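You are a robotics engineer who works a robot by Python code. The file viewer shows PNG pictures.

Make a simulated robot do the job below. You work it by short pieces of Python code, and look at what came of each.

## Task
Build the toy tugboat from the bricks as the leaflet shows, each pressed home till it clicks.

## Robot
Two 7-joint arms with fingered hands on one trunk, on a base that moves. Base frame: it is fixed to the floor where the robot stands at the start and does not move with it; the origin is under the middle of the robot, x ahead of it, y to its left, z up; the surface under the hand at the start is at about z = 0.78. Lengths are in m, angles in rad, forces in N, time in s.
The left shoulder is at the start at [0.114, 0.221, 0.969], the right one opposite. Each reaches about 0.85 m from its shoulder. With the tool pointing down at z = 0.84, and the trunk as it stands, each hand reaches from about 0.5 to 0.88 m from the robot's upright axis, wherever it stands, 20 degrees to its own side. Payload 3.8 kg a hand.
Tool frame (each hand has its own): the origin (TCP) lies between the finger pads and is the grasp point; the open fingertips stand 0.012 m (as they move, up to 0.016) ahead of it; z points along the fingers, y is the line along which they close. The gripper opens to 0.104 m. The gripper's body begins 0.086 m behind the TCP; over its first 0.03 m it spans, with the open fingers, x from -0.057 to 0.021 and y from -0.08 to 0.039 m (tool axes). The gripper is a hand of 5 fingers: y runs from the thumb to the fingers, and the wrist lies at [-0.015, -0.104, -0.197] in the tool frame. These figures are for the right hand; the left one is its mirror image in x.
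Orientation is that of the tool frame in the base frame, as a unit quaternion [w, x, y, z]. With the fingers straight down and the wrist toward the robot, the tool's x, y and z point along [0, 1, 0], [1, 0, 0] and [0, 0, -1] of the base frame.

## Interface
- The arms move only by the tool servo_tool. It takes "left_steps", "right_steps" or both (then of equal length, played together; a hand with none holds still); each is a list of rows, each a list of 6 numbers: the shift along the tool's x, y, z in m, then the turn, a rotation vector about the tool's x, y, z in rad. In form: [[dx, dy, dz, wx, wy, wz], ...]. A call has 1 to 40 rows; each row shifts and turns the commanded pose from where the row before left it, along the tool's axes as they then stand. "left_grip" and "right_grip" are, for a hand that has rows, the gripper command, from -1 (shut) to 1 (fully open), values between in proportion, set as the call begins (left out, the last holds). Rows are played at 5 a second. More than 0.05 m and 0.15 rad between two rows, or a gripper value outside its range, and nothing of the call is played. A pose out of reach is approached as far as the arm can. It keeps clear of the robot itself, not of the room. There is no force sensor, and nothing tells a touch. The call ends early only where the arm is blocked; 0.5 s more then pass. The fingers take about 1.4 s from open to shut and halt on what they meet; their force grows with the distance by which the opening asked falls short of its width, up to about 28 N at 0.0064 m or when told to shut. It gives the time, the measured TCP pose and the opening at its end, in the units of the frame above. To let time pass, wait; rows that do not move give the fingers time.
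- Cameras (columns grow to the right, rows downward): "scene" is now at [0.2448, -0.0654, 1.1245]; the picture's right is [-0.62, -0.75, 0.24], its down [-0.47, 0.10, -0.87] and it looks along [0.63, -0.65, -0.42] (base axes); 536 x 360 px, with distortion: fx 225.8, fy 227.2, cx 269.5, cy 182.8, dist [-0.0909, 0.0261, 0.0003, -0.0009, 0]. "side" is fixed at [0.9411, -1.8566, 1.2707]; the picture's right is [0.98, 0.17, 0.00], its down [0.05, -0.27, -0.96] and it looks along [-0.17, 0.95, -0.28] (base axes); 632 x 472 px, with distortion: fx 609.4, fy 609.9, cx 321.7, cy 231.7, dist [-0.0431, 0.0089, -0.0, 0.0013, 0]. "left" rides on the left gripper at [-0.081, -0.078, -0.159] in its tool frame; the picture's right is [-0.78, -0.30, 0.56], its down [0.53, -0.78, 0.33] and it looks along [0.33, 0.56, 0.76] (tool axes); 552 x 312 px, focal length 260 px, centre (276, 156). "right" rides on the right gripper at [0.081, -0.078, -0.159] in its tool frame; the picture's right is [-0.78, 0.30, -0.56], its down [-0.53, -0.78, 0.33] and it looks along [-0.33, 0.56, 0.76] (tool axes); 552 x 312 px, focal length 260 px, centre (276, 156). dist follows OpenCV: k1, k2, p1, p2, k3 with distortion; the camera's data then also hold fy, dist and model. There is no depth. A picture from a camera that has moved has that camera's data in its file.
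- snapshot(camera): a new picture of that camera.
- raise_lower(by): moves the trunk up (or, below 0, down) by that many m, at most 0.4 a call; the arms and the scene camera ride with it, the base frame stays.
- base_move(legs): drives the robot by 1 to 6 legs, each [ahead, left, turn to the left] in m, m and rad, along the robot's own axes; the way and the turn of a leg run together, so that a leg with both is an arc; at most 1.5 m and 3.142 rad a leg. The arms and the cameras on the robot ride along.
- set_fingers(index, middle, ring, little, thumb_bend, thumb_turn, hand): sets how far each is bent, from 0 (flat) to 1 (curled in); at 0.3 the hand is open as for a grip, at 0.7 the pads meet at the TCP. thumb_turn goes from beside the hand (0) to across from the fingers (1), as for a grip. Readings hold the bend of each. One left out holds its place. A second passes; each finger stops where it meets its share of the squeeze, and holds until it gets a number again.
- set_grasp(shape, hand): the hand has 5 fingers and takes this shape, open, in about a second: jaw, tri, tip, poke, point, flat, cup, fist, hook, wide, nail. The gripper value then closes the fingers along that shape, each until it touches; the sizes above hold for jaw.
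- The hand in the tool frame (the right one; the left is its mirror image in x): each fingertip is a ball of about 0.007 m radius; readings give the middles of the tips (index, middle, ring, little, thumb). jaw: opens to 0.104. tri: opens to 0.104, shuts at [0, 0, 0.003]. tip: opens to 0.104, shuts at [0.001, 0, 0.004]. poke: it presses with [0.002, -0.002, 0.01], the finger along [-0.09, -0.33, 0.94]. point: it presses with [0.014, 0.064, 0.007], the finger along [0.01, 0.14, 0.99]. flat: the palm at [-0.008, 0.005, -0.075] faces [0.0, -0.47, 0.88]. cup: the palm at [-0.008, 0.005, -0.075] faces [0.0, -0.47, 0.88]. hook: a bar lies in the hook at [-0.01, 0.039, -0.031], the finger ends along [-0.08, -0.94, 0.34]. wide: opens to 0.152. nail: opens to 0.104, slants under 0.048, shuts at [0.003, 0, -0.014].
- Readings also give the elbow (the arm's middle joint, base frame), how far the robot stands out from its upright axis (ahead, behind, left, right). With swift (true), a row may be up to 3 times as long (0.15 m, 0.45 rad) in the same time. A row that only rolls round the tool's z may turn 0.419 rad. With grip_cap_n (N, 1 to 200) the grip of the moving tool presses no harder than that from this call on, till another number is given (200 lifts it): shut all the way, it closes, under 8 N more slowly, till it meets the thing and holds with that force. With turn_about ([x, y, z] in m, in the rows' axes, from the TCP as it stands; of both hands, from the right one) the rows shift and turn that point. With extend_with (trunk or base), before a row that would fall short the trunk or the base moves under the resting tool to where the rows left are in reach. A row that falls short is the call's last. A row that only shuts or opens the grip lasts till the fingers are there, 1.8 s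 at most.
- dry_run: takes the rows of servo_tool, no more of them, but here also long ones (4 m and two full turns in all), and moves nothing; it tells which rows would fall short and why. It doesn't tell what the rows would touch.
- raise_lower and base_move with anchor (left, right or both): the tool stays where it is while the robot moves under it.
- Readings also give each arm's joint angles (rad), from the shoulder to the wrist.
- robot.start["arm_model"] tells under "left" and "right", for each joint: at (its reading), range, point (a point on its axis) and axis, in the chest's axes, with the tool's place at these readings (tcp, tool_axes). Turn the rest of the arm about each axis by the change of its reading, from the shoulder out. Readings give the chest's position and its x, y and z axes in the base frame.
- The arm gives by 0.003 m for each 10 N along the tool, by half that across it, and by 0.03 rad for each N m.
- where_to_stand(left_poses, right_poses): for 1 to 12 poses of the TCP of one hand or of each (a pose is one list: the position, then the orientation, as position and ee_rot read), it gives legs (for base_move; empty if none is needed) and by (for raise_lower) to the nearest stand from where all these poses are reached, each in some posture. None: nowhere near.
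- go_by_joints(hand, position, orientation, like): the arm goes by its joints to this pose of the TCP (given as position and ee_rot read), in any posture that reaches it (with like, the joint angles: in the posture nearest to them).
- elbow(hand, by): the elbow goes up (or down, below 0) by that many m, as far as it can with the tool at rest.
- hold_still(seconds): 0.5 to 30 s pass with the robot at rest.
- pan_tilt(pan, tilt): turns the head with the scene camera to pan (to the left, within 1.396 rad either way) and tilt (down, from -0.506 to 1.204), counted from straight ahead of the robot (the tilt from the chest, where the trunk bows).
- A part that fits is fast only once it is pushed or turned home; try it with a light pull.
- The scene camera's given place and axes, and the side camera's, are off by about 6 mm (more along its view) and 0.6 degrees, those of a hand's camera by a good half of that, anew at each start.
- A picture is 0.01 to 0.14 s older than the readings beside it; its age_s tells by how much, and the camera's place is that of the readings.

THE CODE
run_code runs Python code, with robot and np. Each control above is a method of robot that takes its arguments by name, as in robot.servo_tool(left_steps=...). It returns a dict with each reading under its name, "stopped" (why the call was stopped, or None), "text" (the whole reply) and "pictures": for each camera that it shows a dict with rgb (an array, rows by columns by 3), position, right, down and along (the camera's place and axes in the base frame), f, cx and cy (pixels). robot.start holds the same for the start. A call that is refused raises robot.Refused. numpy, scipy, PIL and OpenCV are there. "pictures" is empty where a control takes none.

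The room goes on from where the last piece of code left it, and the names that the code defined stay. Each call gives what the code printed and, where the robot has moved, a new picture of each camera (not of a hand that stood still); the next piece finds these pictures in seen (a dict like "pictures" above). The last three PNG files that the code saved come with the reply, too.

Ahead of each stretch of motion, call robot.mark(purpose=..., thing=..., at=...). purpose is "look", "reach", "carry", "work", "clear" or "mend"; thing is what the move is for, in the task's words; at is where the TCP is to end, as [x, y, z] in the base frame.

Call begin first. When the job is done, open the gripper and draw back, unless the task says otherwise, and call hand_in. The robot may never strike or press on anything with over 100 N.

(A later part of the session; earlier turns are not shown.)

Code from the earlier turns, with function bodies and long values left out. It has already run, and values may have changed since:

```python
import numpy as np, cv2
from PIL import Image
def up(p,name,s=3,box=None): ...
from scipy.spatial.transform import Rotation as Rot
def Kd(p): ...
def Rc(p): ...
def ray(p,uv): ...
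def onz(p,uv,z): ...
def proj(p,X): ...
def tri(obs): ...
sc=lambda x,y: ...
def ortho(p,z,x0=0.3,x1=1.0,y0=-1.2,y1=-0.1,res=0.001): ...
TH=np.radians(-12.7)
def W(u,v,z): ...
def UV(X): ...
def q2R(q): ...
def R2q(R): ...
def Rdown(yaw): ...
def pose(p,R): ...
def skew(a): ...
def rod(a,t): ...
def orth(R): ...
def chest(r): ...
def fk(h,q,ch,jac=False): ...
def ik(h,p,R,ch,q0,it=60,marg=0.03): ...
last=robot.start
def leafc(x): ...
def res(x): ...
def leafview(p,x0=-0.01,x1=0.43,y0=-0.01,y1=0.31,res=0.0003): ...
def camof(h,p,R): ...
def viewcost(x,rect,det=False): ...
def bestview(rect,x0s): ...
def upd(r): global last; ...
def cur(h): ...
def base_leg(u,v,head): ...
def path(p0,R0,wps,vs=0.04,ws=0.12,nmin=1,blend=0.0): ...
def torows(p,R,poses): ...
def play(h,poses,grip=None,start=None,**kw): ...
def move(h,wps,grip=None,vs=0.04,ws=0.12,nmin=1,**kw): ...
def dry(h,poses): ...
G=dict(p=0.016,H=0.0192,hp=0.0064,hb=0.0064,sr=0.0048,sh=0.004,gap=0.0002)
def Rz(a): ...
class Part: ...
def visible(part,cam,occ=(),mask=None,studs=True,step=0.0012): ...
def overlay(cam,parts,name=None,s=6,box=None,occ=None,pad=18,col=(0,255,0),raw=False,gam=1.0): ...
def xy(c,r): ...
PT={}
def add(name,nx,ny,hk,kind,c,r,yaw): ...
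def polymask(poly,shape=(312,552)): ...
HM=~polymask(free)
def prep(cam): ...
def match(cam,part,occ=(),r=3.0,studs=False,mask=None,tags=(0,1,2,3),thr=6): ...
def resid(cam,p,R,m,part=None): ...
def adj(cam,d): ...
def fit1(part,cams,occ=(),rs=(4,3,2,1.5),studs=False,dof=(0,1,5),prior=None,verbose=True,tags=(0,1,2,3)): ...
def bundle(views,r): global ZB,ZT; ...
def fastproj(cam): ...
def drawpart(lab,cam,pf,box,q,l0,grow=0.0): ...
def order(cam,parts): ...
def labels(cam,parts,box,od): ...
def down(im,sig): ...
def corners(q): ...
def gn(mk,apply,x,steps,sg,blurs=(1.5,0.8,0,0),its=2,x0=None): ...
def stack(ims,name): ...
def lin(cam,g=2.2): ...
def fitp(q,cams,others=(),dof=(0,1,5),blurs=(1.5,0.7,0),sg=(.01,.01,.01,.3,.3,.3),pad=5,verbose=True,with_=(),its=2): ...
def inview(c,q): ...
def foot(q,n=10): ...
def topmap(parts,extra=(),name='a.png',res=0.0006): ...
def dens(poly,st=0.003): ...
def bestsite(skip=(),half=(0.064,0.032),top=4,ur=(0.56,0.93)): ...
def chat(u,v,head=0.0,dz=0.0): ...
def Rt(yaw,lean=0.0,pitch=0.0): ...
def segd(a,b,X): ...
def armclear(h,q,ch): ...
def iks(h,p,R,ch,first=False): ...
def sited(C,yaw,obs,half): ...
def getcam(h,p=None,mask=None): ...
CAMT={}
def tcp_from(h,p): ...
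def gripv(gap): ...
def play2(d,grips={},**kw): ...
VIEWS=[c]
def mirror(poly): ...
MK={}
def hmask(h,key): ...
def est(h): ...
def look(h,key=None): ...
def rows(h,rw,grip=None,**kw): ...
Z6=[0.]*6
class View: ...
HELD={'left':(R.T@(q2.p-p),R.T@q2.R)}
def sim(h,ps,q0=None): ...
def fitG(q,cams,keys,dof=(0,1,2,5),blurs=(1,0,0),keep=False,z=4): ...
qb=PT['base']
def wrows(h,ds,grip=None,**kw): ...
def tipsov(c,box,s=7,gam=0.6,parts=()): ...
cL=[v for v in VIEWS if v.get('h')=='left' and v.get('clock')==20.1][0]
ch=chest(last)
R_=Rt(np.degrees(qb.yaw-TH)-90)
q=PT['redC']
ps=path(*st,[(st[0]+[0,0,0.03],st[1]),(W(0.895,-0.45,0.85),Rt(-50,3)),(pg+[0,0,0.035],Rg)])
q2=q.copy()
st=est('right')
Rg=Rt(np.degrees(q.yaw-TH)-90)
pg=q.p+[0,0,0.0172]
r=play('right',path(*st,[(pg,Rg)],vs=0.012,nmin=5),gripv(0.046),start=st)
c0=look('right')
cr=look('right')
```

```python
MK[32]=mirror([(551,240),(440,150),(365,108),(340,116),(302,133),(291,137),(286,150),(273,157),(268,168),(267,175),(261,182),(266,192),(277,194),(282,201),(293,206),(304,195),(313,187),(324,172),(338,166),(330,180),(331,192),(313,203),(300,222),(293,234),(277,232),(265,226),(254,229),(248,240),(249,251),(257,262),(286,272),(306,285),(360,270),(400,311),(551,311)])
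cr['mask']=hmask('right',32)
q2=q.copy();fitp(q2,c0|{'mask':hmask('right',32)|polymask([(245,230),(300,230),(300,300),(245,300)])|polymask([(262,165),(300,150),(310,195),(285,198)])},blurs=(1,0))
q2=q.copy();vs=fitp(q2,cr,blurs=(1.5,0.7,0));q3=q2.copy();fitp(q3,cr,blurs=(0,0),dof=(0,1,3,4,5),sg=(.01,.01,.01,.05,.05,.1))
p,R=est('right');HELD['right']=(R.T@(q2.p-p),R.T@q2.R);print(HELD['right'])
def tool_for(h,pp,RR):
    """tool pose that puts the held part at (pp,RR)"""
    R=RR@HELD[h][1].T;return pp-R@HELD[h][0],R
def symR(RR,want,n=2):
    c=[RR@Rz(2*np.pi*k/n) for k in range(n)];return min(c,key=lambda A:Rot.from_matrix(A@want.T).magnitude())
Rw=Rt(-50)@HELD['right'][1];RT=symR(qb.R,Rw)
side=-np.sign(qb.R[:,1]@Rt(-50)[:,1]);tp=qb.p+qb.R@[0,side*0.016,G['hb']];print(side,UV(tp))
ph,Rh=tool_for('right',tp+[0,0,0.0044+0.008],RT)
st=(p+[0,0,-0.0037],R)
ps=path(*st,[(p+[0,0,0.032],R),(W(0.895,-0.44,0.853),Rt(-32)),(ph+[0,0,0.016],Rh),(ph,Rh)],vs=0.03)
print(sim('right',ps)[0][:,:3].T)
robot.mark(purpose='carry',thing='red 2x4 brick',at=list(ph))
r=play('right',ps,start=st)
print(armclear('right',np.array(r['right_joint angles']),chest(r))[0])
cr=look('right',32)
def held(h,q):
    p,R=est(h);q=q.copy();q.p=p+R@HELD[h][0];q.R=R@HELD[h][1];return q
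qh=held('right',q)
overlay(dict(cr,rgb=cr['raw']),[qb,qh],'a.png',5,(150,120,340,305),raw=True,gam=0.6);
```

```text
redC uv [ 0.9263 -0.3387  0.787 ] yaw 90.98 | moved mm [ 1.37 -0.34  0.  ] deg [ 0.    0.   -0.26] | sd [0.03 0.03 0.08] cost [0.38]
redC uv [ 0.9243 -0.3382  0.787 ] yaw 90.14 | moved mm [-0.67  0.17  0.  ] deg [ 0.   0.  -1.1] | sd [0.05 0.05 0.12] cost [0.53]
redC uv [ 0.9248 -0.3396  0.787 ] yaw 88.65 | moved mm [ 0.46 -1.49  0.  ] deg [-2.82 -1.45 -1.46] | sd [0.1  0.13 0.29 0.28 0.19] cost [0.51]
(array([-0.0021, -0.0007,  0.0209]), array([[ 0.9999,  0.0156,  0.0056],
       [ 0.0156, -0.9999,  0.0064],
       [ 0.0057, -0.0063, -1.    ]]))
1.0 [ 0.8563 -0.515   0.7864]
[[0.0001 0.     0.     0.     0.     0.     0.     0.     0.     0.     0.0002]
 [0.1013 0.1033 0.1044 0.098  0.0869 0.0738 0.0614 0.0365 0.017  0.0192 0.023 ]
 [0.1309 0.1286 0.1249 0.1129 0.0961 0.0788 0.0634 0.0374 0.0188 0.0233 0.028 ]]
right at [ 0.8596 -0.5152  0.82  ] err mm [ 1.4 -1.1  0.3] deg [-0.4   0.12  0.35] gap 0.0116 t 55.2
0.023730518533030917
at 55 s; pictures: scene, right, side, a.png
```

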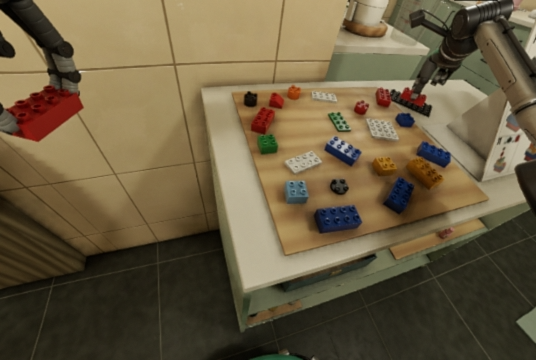

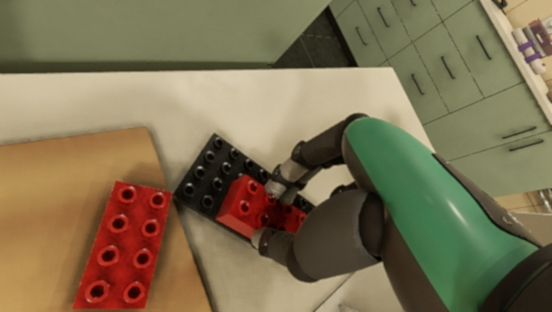

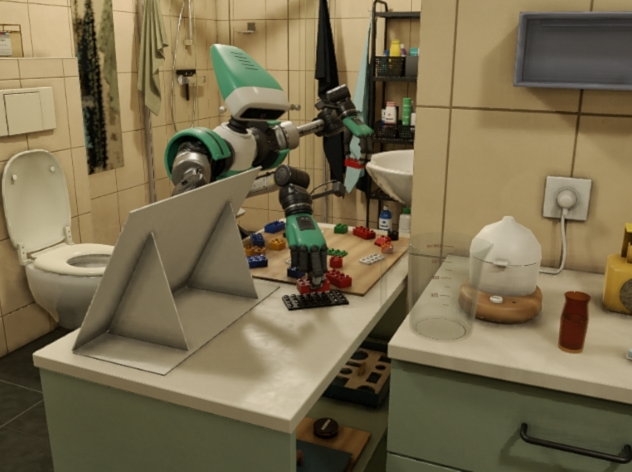

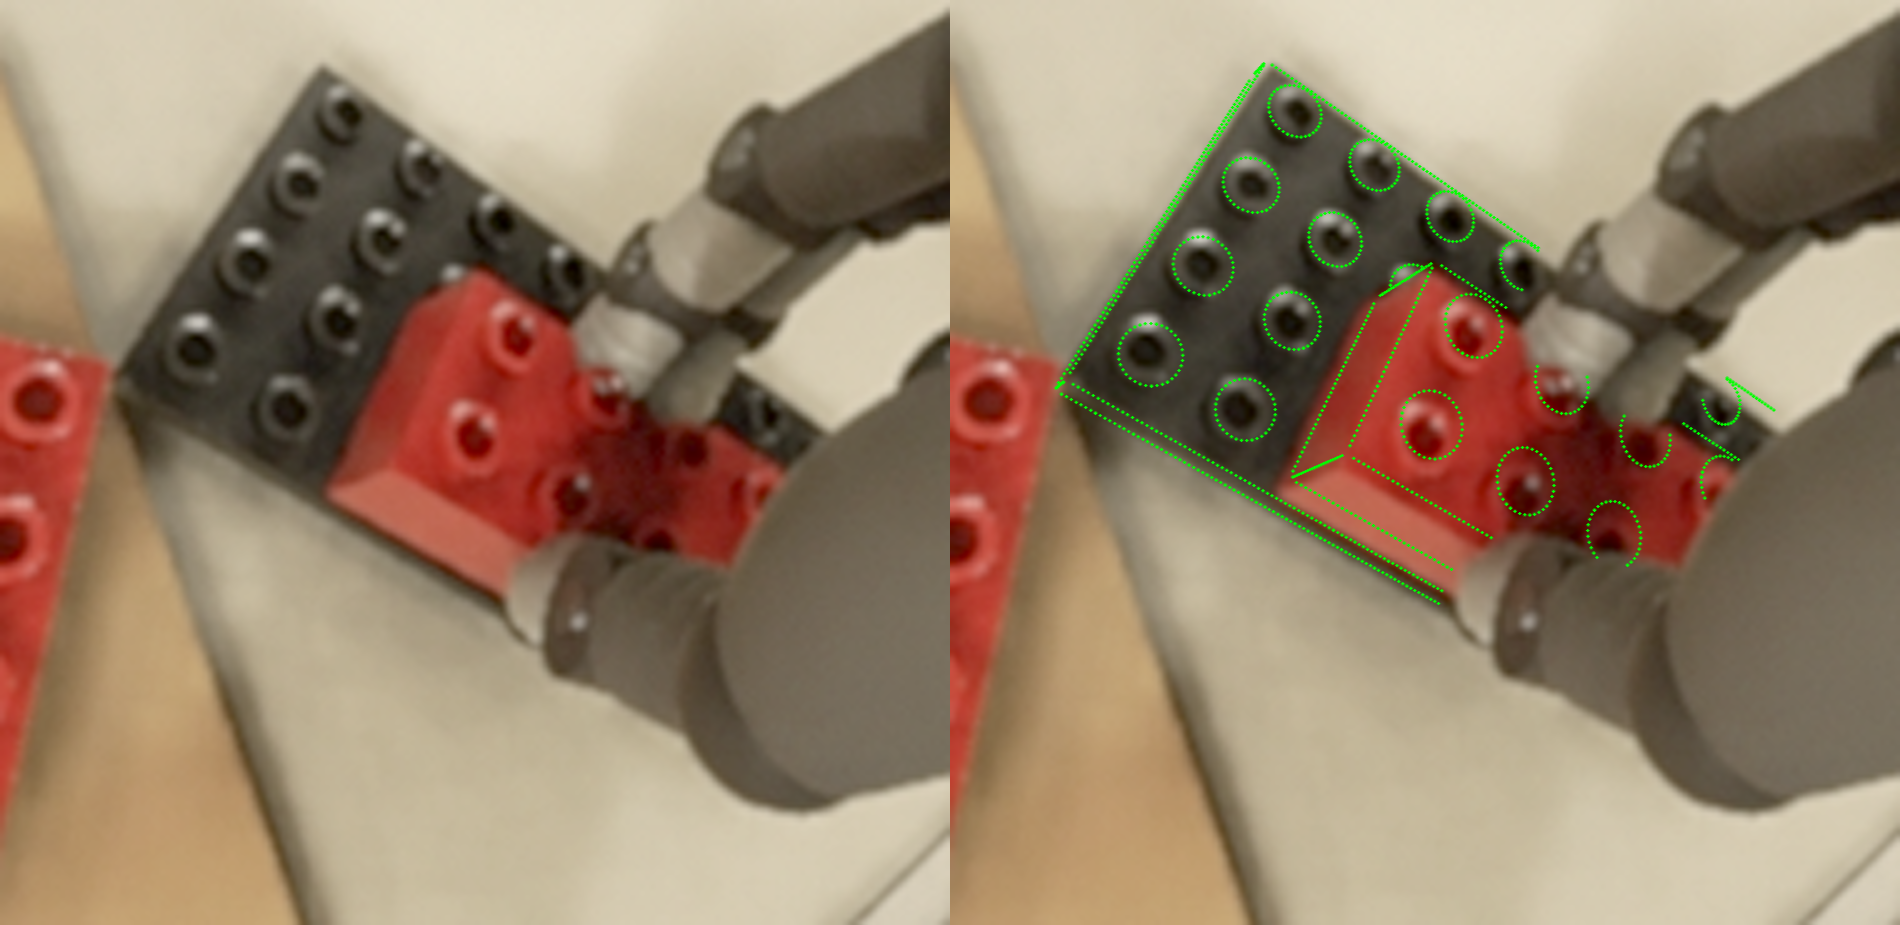

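```python
MODEL=[qb]
def movegrp(grp,st,c0,d):
    Rd=Rot.from_rotvec(d[3:]).as_matrix()
    for a,(p,R) in zip(grp,st): a.p=c0+d[:3]+Rd@(p-c0);a.R=Rd@R
def joint(qh,cams,model=None,others=(),blurs=(1.2,0.6,0,0),sgh=(.003,.003,.0015,.07,.07,.07),sgm=(.003,.003,.0007,.05),focus=None,pad=5):
    """cams[0] is the working hand's camera; the others may each turn a little"""
    model=MODEL if model is None else model
    stm=[(a.p.copy(),a.R.copy()) for a in model];cm=model[0].p.copy();hs=[] if qh is None else [qh]
    if hs: sth=[(qh.p.copy(),qh.R.copy())];chh=qh.p+qh.R[:,2]*qh.h/2
    def ap(x):
        movegrp(model,stm,cm,np.r_[x[:3],0,0,x[3]])
        if hs: movegrp(hs,sth,chh,x[4:10])
    def cf(i):
        if i==0: return lambda x:cams[0]
        return lambda x:adj(cams[i],np.r_[0,0,0,x[8+2*i:10+2*i],0])
    n=len(cams)-1;foc=(list(model) if focus is None else list(focus))+hs
    x,sd,vs=gn(lambda bl:[(View(c,list(model)+hs+list(others),focus=foc,blur=bl*(1 if c['h'] in('left','right') else 0.6),pad=pad if c['h'] in('left','right') else 3,sig=0.7),cf(i),list(range(10 if hs else 4))+([8+2*i,9+2*i] if i else [])) for i,c in enumerate(cams)],ap,np.zeros(10+2*n),[3e-4]*3+[.008]+[3e-4]*3+[.015]*3+[8e-4]*(2*n),list(sgm)+list(sgh)+[.006]*(2*n),blurs=blurs)
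    print('model',UV(model[0].p),round(np.degrees(model[0].yaw-TH),2),'moved',np.round(UV(x[:3])*1e3,2),round(np.degrees(x[3]),2),'| held moved',np.round(UV(x[4:7])*1e3,2),np.round(np.degrees(UV(x[7:10])),2),'sd',np.round(sd[4:7]*1e3,2),np.round(np.degrees(sd[7:10]),2),'cams',np.round(x[10:]*1e3,1),[round(float(v.cost),2) for v in vs])
    return vs
def target(loc,yaw=0.0):
    b=MODEL[0];return b.p+b.R@np.array(loc),b.R@Rz(yaw)
def relerr(qh,loc,yaw=0.0,n=2):
    tp,TR=target(loc,yaw);TR=symR(TR,qh.R,n);b=MODEL[0]
    print(qh.name,'vs seat (model axes) mm',np.round(b.R.T@(qh.p-tp)*1e3,2),'deg',np.round(np.degrees(b.R.T@Rot.from_matrix(qh.R@TR.T).as_rotvec()),2));return tp,TR
def capsmask(cam,h,extra=0.0):
    """rough mask of a hand in another camera"""
    p,R=est(h);t=np.array(last[h+'_fingertips']);sx=1 if h=='right' else -1;m=np.zeros(cam['rgb'].shape[:2],np.uint8);segs=[]
    for i in range(4):
        base=np.array([t[i][0],0.032,-0.08])
        if t[i][2]>-0.03: mid=np.array([t[i][0],0.036+0.5*t[i][1],-0.034]);dip=t[i]+(mid-t[i])*0.45+[0,0.003,0.002]
        else: mid=np.array([t[i][0],0.03,-0.03]);dip=np.array([t[i][0],0.003,-0.025])
        segs+=[(t[i],dip,0.008),(dip,mid,0.009),(mid,base,0.011)]
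    mid=np.array([0,-0.014+0.8*t[4][1],-0.03]);segs+=[(t[4],mid,0.0105),(mid,np.array([0,-0.03,-0.1]),0.015)]
    segs+=[(np.array([-0.017*sx,0.015,-0.085]),np.array([-0.015*sx,-0.07,-0.15]),0.04),(np.array([-0.015*sx,-0.07,-0.15]),np.array([-0.015*sx,-0.104,-0.197]),0.045),(CAMT[h][0],np.array([0,-0.07,-0.15]),0.012),(CAMT[h][0],CAMT[h][0]+1e-3,0.02)]
    segs=[(p+R@a,p+R@b,r_) for a,b,r_ in segs];pts=fk(h,last[h+'_joint angles'],chest(last))[2];segs+=[(pts[5],pts[4],0.028),(pts[4],pts[3],0.05)]
    return segs
def othermask(cam,hands=('left','right'),ref=None):
    m=np.zeros(cam['rgb'].shape[:2],np.uint8);o=np.array(cam['position'])
    for h in hands:
        for a,b,r_ in capsmask(cam,h):
            for t in np.linspace(0,1,max(3,int(np.linalg.norm(b-a)/r_*3))):
                X=a+(b-a)*t;d=(X-o)@cam['along']
                if d<0.03 or d<0.45*np.linalg.norm(X-o): continue
                if ref is not None and np.linalg.norm(X-o)>np.linalg.norm(ref-o)+0.045: continue
                uv=proj(cam,X)[0];cv2.circle(m,(int(uv[0]*8),int(uv[1]*8)),int(8*r_/np.sqrt(d*np.linalg.norm(X-o))*cam['f']*np.linalg.norm(X-o)/d),1,-1,cv2.LINE_8,3)
    return m.astype(bool)
cr['mask']=hmask('right',32)|polymask([(262,182),(263,193),(276,203),(285,207),(295,206),(300,190)])
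SD=look('side');SC=look('scene');SD['mask']=othermask(SD,['right']);SC['mask']=othermask(SC,['right'])
LOC=(0,0.016,G['hb'])
m1=[qb.copy()];q1=held('right',q);vs=joint(q1,[cr],m1);MODEL=m1;relerr(q1,LOC)
m1=[qb.copy()];q1=held('right',q);vs=joint(q1,[cr,SD,SC],m1);MODEL=m1;relerr(q1,LOC)
stack([vs[0].show(4),vs[1].show(7),vs[2].show(8)],'a.png')
```

```text
model [ 0.866  -0.5263  0.7796] 38.67 moved [-0.71  0.89 -0.43] -1.63 | held moved [-1.4   3.5   2.21] [1.55 0.41 0.05] sd [0.03 0.08 0.14] [0.12 0.12 0.08] cams [] [0.33]
redC vs seat (model axes) mm [ 0.48  3.03 14.57] deg [ 1.45 -0.38  1.91]
model [ 0.8659 -0.5263  0.7797] 38.66 moved [-0.81  0.97 -0.25] -1.64 | held moved [-1.4   3.37  1.78] [1.85 0.43 0.  ] sd [0.03 0.06 0.09] [0.11 0.11 0.07] cams [ 0.2 -0.1 -3.2 -0. ] [0.33, 0.68, 0.57]
redC vs seat (model axes) mm [ 0.45  2.84 13.96] deg [ 1.69 -0.55  1.87]
at 55 s; pictures: none, as the robot has not moved
```

View /workdir/runs/start0/a.png

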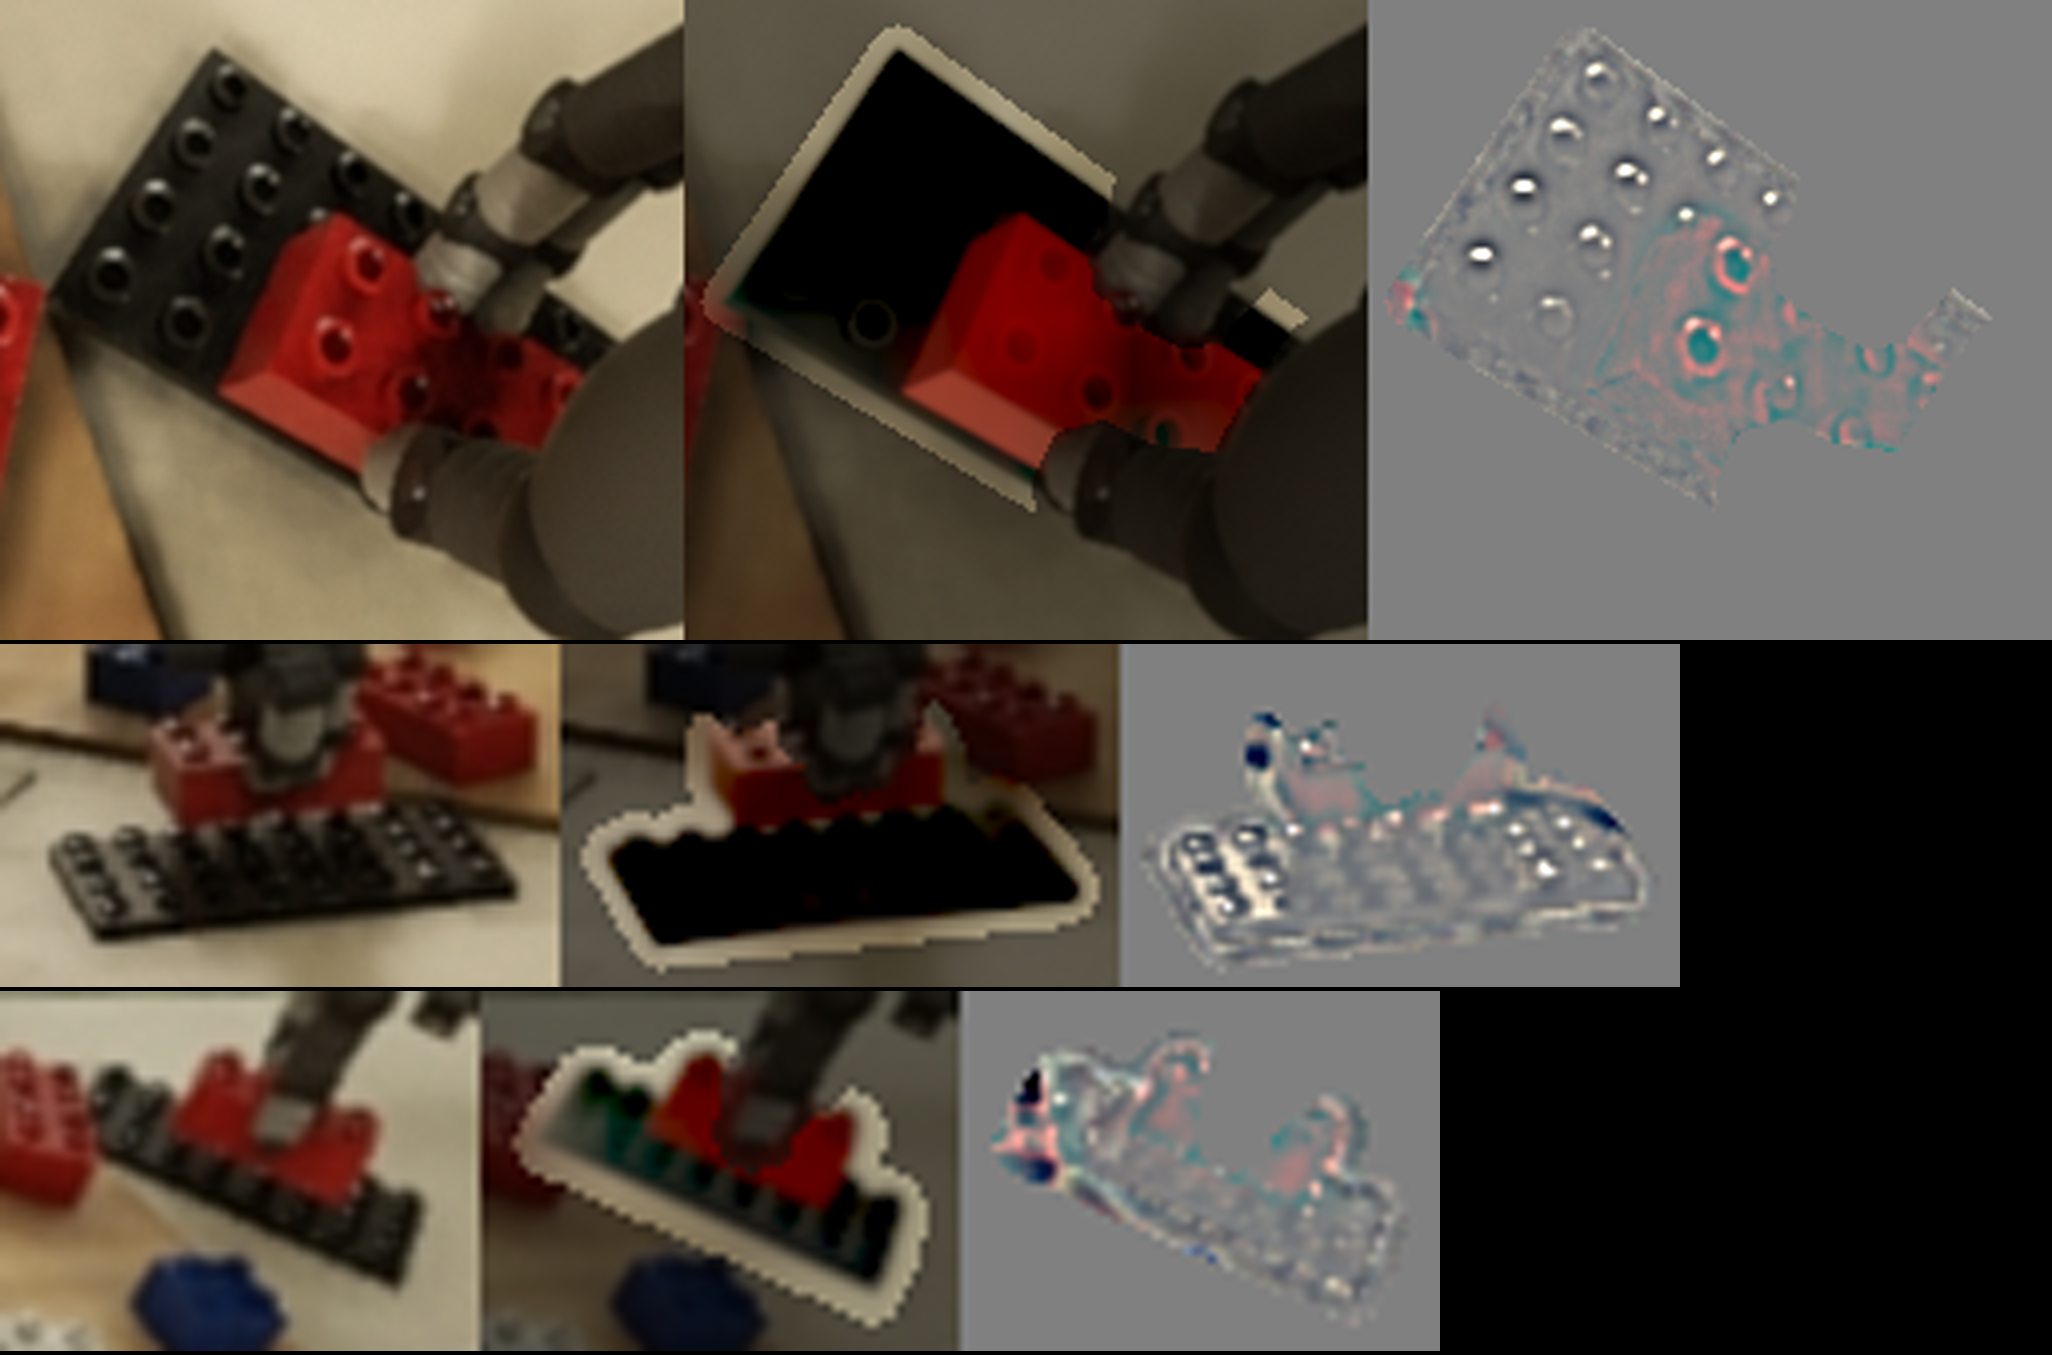

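```python
def sethold(h,qh):
    p,R=est(h);HELD[h]=(R.T@(qh.p-p),R.T@qh.R)
def goto_seat(h,qh,loc,dz,yaw=0.0,n=2,vs=0.005,nmin=2,off=(0,0)):
    tp,TR=target(loc,yaw);TR=symR(TR,qh.R,n);st=est(h);pt,Rt_=tool_for(h,tp+[0,0,dz]+MODEL[0].R@[off[0],off[1],0],TR)
    return play(h,path(*st,[(pt,Rt_)],vs=vs,ws=0.05,nmin=nmin),start=st)
qb=MODEL[0];PT['base']=qb;sethold('right',q1);print(HELD['right'][0])
goto_seat('right',q1,LOC,0.0065)
M32=hmask('right',32)|polymask([(262,182),(263,193),(276,203),(285,207),(295,206),(300,190)])
def cams3(h,mask,sec=('side','scene')):
    c=look(h);c['mask']=mask;out=[c]
    for k in sec:
        s=look(k);s['mask']=othermask(s,ref=MODEL[0].p)
        if k in('left','right'): s['mask']|=(HM if k=='right' else HM[:,::-1])|hmask(k,64)|hmask(k,77)|hmask(k,32)
        out.append(s)
    return out
cc=cams3('right',M32)
q1=held('right',q);vs=joint(q1,cc,others=[PT['redD']]);relerr(q1,LOC)
overlay(dict(cc[0],rgb=cc[0]['raw']),[qb,q1],'a.png',5,(150,120,340,305),raw=True,gam=0.6);
```

```text
[-0.0008 -0.0044  0.0191]
right at [ 0.8612 -0.5169  0.8123] err mm [ 2.2 -0.9  0.4] deg [0.19 0.   0.33] gap 0.0129 t 56.5
model [ 0.8665 -0.5263  0.7805] 38.69 moved [ 0.62 -0.02  0.71] 0.03 | held moved [ 1.57  0.93 -0.19] [-0.31 -0.2  -1.82] sd [0.03 0.05 0.08] [0.11 0.12 0.08] cams [ 0.6  0.2 -1.8 -0.1] [0.37, 0.65, 0.42]
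redC vs seat (model axes) mm [ 2.87 -0.56  5.87] deg [-0.02 -0.19 -1.65]
at 57 s; pictures: scene, right, side, a.png
```

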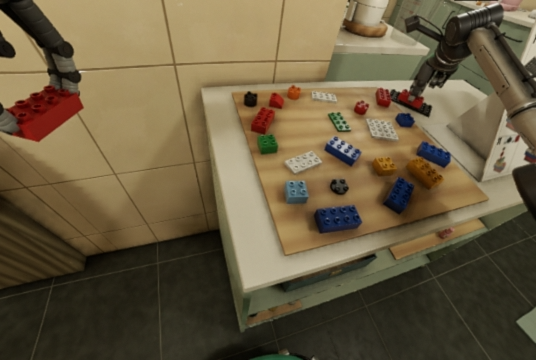

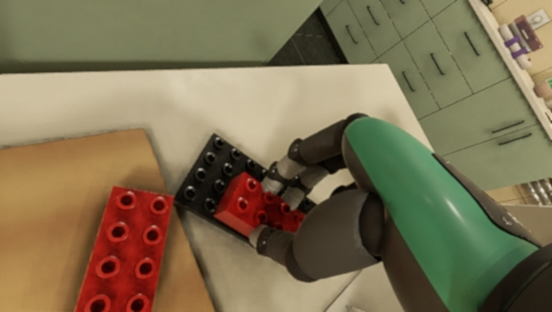

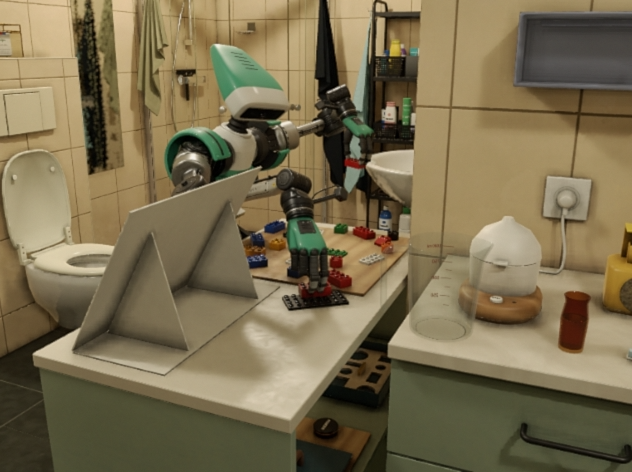

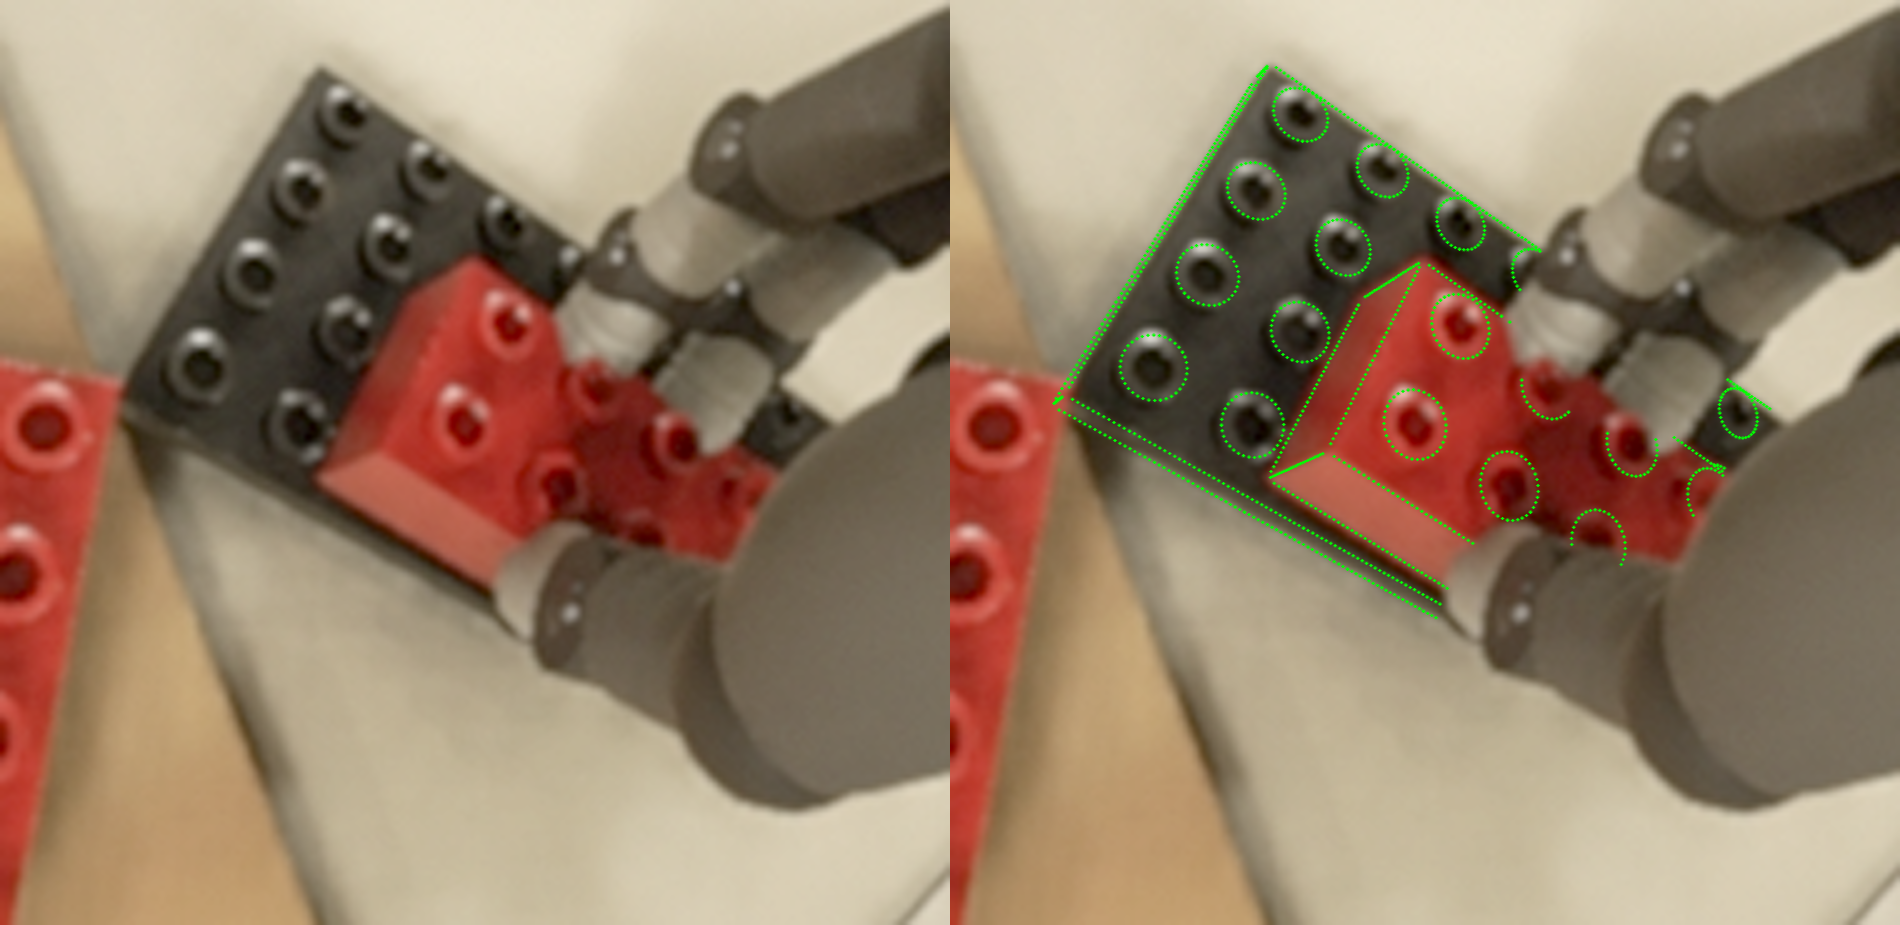

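```python
for v in VIEWS:
    if v.get('h')=='right' and v.get('clock',0)>52: print(v['clock'],v['tips'][[0,1,4]].ravel()*1e3)
print(last['right_bend'],last['left_bend'],last['left_finger_gap'],last['left_fingertips'])
cl_=look('left',64);vv=[v for v in VIEWS if v.get('h')=='right' and v.get('clock',0)>52]
im1=np.hstack([cv2.resize(k['raw'][130:290,210:350],None,fx=4,fy=4,interpolation=cv2.INTER_CUBIC) for k in vv[-3:]])
im2=np.hstack([cv2.resize(k['raw'][120:290,220:340],None,fx=4,fy=4,interpolation=cv2.INTER_CUBIC) for k in (cL,cl_)])
stack([im1,im2],'a.png')
```

```text
52.6 [  8.6  16.    4.9  -8.6  16.4   4.7  -0.1 -23.4   4.1]
55.2 [  6.   13.7   4.   -5.4  15.5   4.6   0.6 -19.1   3.8]
56.5 [  9.2  14.4   4.3 -12.8  13.9   4.6   1.4 -20.4   2.6]
[0.64, 0.64, 1.0, 1.0, 0.62, 1.0] [0.55, 0.54, 1.0, 1.0, 0.55, 1.0] 0.0378 [[-0.0103, 0.0263, 0.0037], [0.0074, 0.0265, 0.0046], [0.0242, -0.0043, -0.066], [0.0369, -0.0052, -0.0712], [-0.0003, -0.0385, 0.0027]]
at 57 s; pictures: a.png
```

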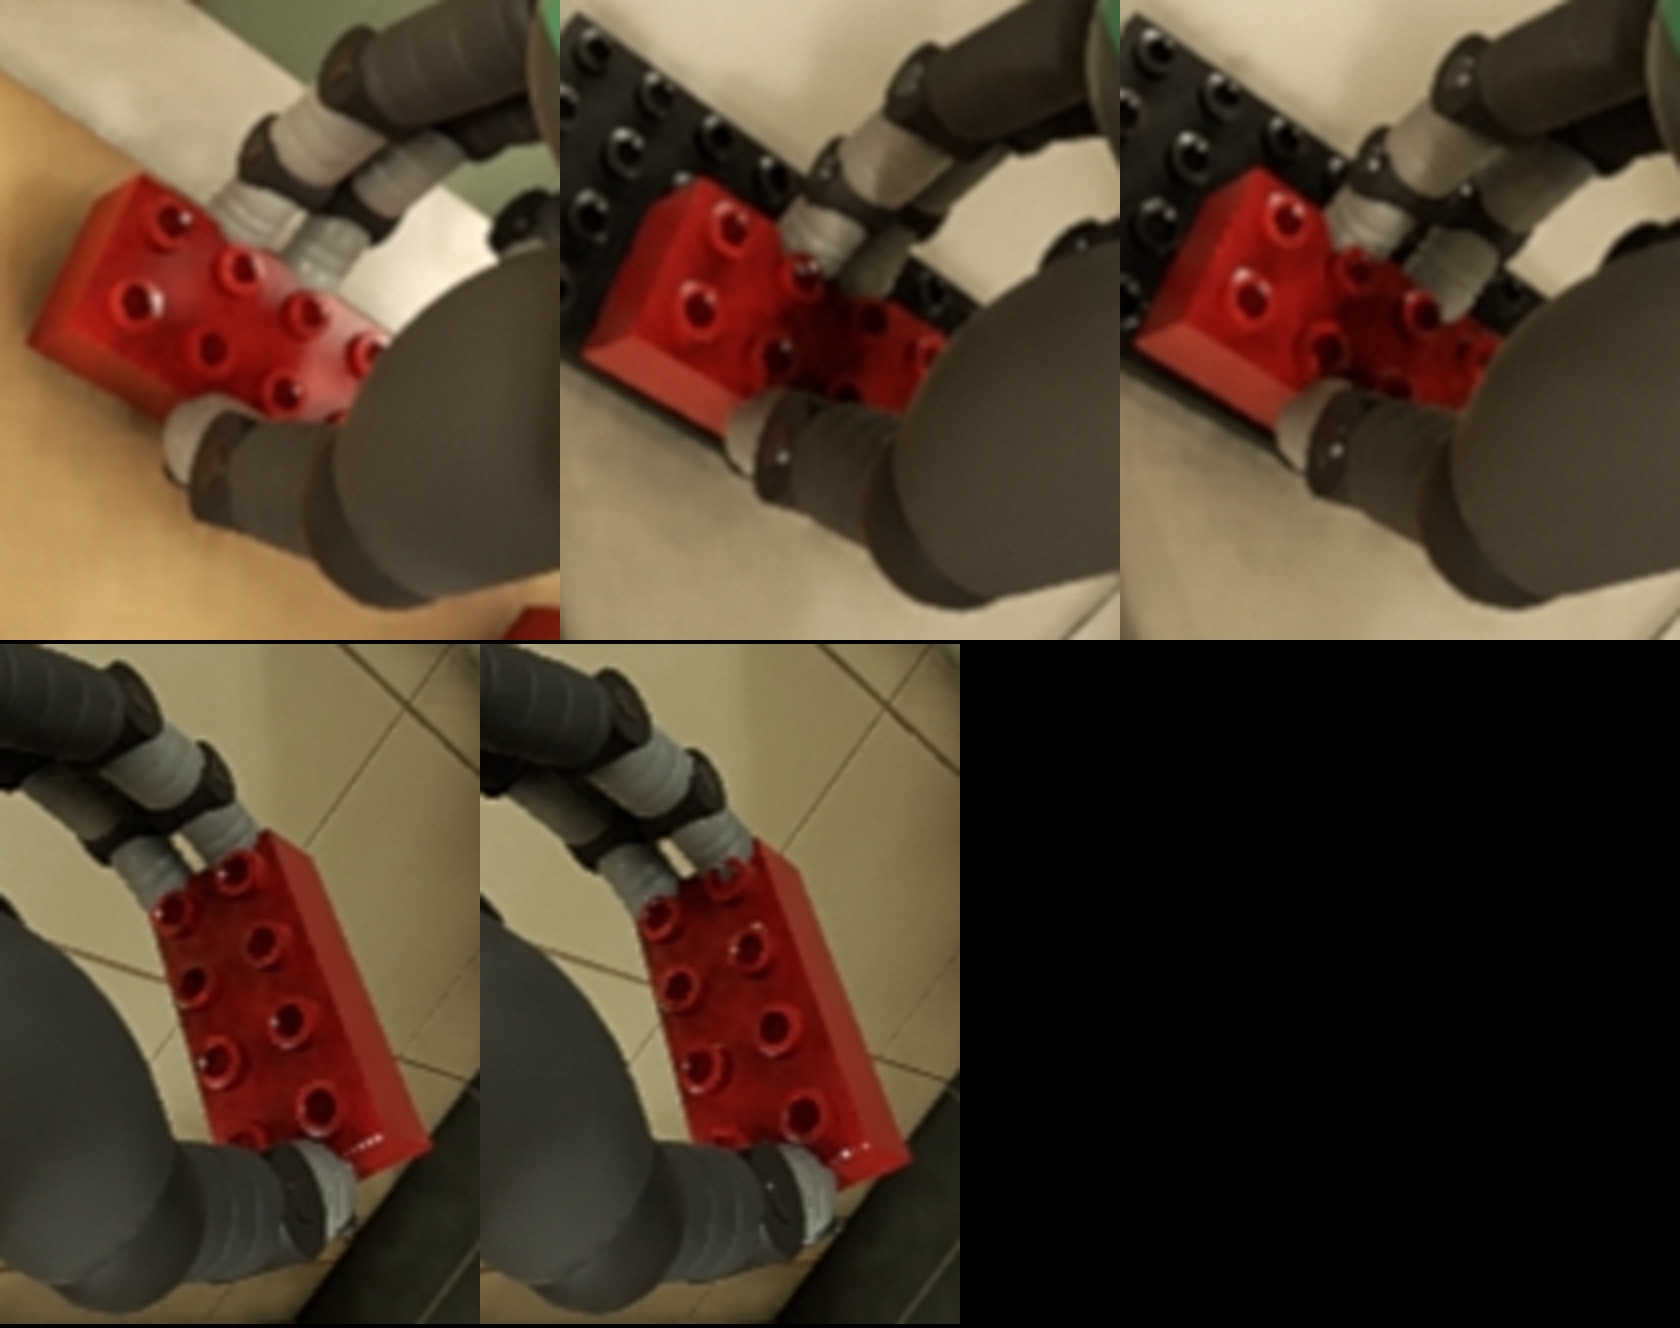

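```python
p,R=est('right');d=R.T@(qb.R@[-0.0017,0.0003,0.0005])
r=upd(robot.servo_tool(right_steps=[[float(a) for a in d]+[0,0,0]]+[Z6]*3,left_steps=[Z6]*4,grip_cap_n=10))
print(r['right_finger_gap'],r['left_finger_gap'],np.array(r['right_fingertips'])[[0,1,4]].ravel()*1e3,np.array(r['left_fingertips'])[[0,1,4]].ravel()*1e3,r['clock'])
cc=cams3('right',M32);sethold_=None
q1=held('right',q);vs=joint(q1,cc,others=[PT['redD']]);relerr(q1,LOC);sethold('right',q1);print(HELD['right'][0])
overlay(dict(cc[0],rgb=cc[0]['raw']),[qb,q1],'a.png',5,(150,120,340,305),raw=True,gam=0.6);
```

```text
0.0145 0.0438 [ 10.1  14.1   4.9  -8.5  14.9   4.9  -0.7 -19.8   4.4] [ -8.8  26.2   4.3   8.3  26.    5.1  -0.3 -39.9   3.4] 57.8
model [ 0.8658 -0.5282  0.7817] 38.68 moved [-0.66 -1.9   1.29] -0.01 | held moved [ 0.04 -0.56 -0.48] [ 0.77 -0.01  3.24] sd [0.03 0.05 0.07] [0.09 0.1  0.06] cams [ 1.  -0.9 -0.8  2.7] [0.33, 0.66, 0.46]
redC vs seat (model axes) mm [-0.26 -0.48  5.82] deg [ 0.89 -0.6   3.38]
[-0.001  -0.0041  0.0196]
at 58 s; pictures: scene, left, side, a.png
```

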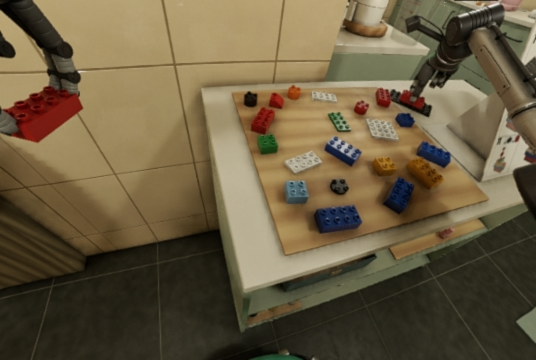

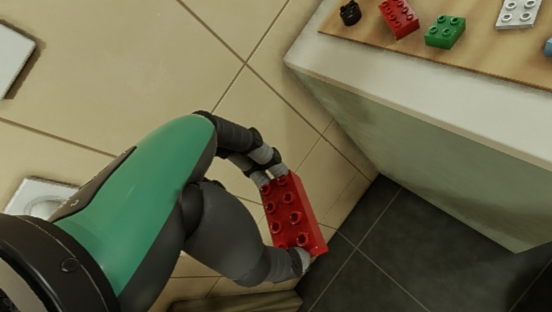

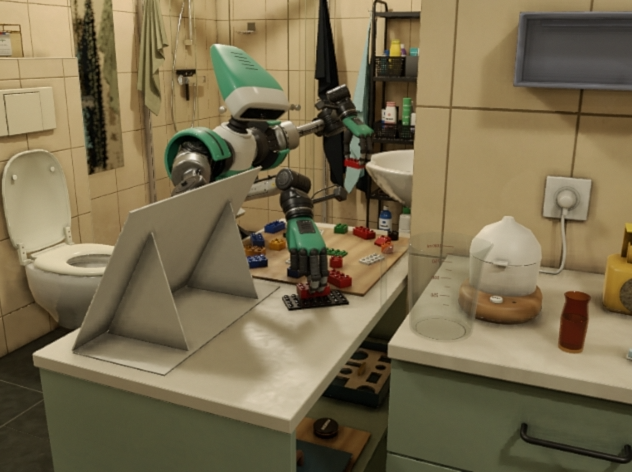

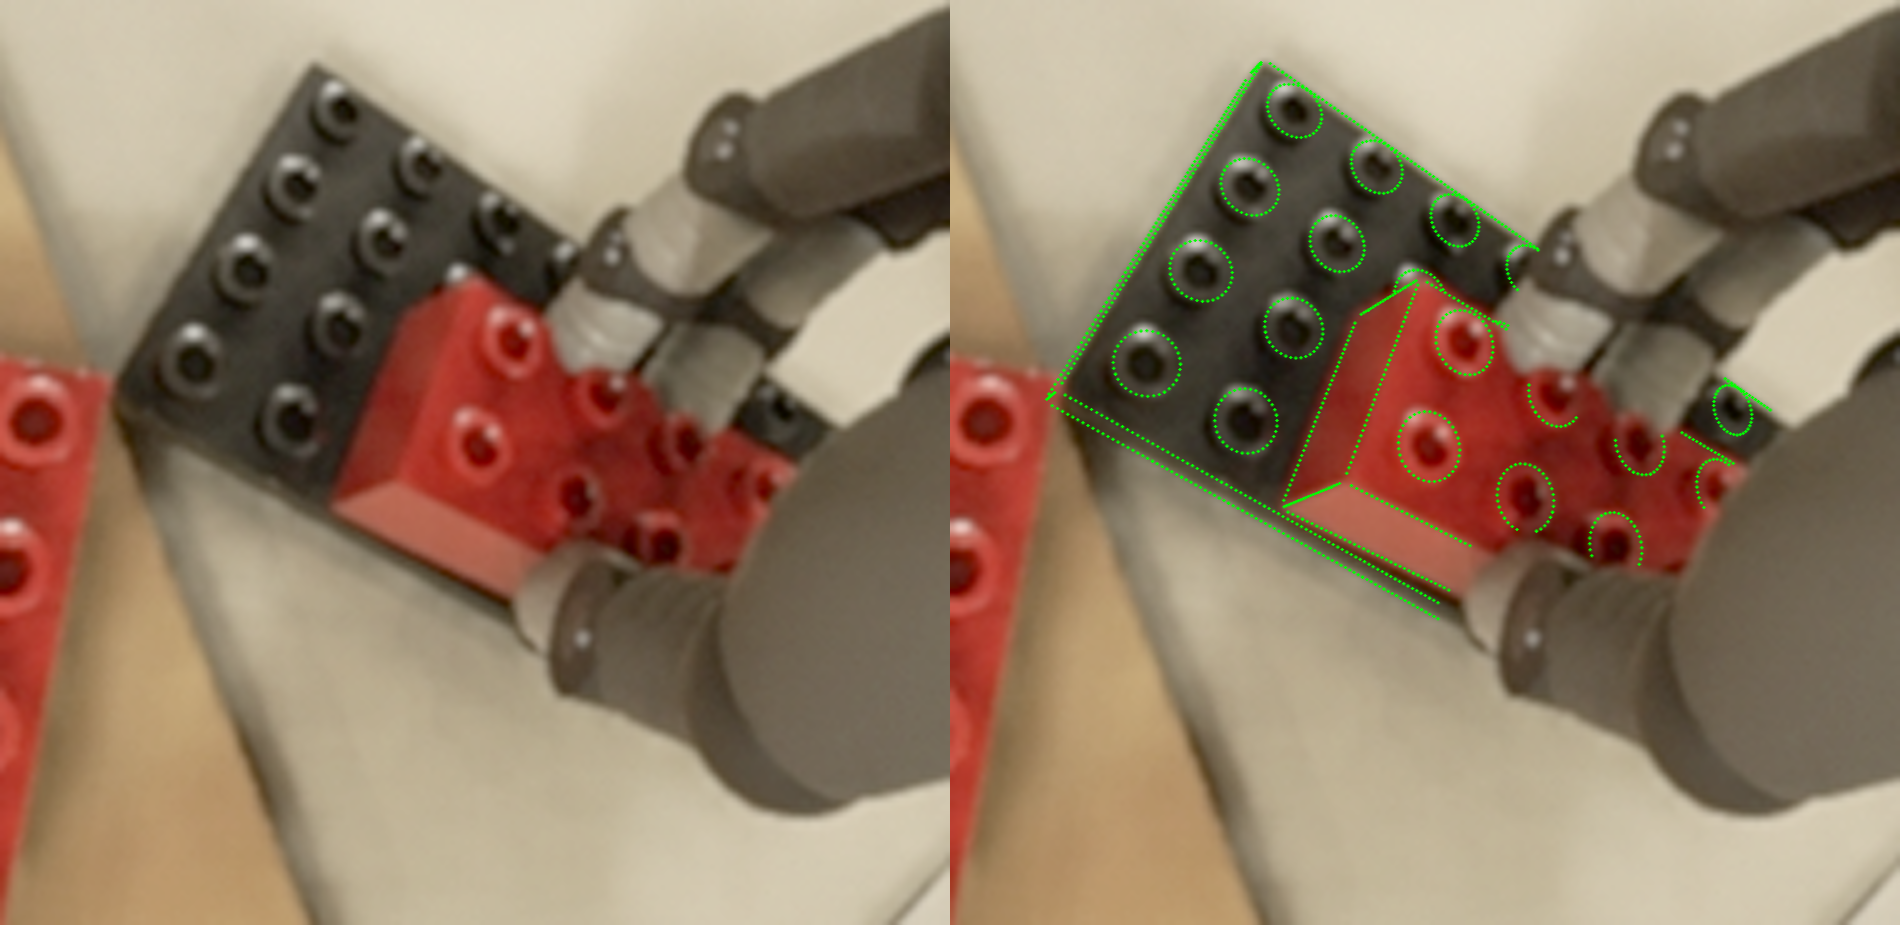

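```python
def tips(h): return np.round(np.array(last[h+'_fingertips'])[[0,1,4]]*1e3,1).tolist()
rows('right',[Z6]*3,gripv(0.0285));print(tips('right'),last['right_bend'])
cc=cams3('right',M32)
q1=held('right',q);vs=joint(q1,cc,others=[PT['redD']]);relerr(q1,LOC);sethold('right',q1);print(HELD['right'][0])
overlay(dict(cc[0],rgb=cc[0]['raw']),[qb,q1],'a.png',5,(150,120,340,305),raw=True,gam=0.6);
```

```text
right at [ 0.8601 -0.5175  0.8127] gap 0.0283 t 59.8
[[8.7, 20.7, 3.7], [-8.9, 21.1, 4.5], [0.3, -21.4, 2.7]] [0.6, 0.6, 0.99, 1.0, 0.59, 1.0]
model [ 0.8659 -0.5282  0.7815] 38.65 moved [ 0.08 -0.07 -0.23] -0.03 | held moved [ 1.61 -1.17 -1.37] [-0.4   1.61 -2.02] sd [0.04 0.05 0.08] [0.08 0.1  0.06] cams [ 0.8 -0.9 -1.   2.6] [0.31, 0.63, 0.46]
redC vs seat (model axes) mm [ 0.   -2.21  4.68] deg [1.61 0.86 1.38]
[-0.0008 -0.0023  0.021 ]
at 60 s; pictures: scene, right, side, a.png
```

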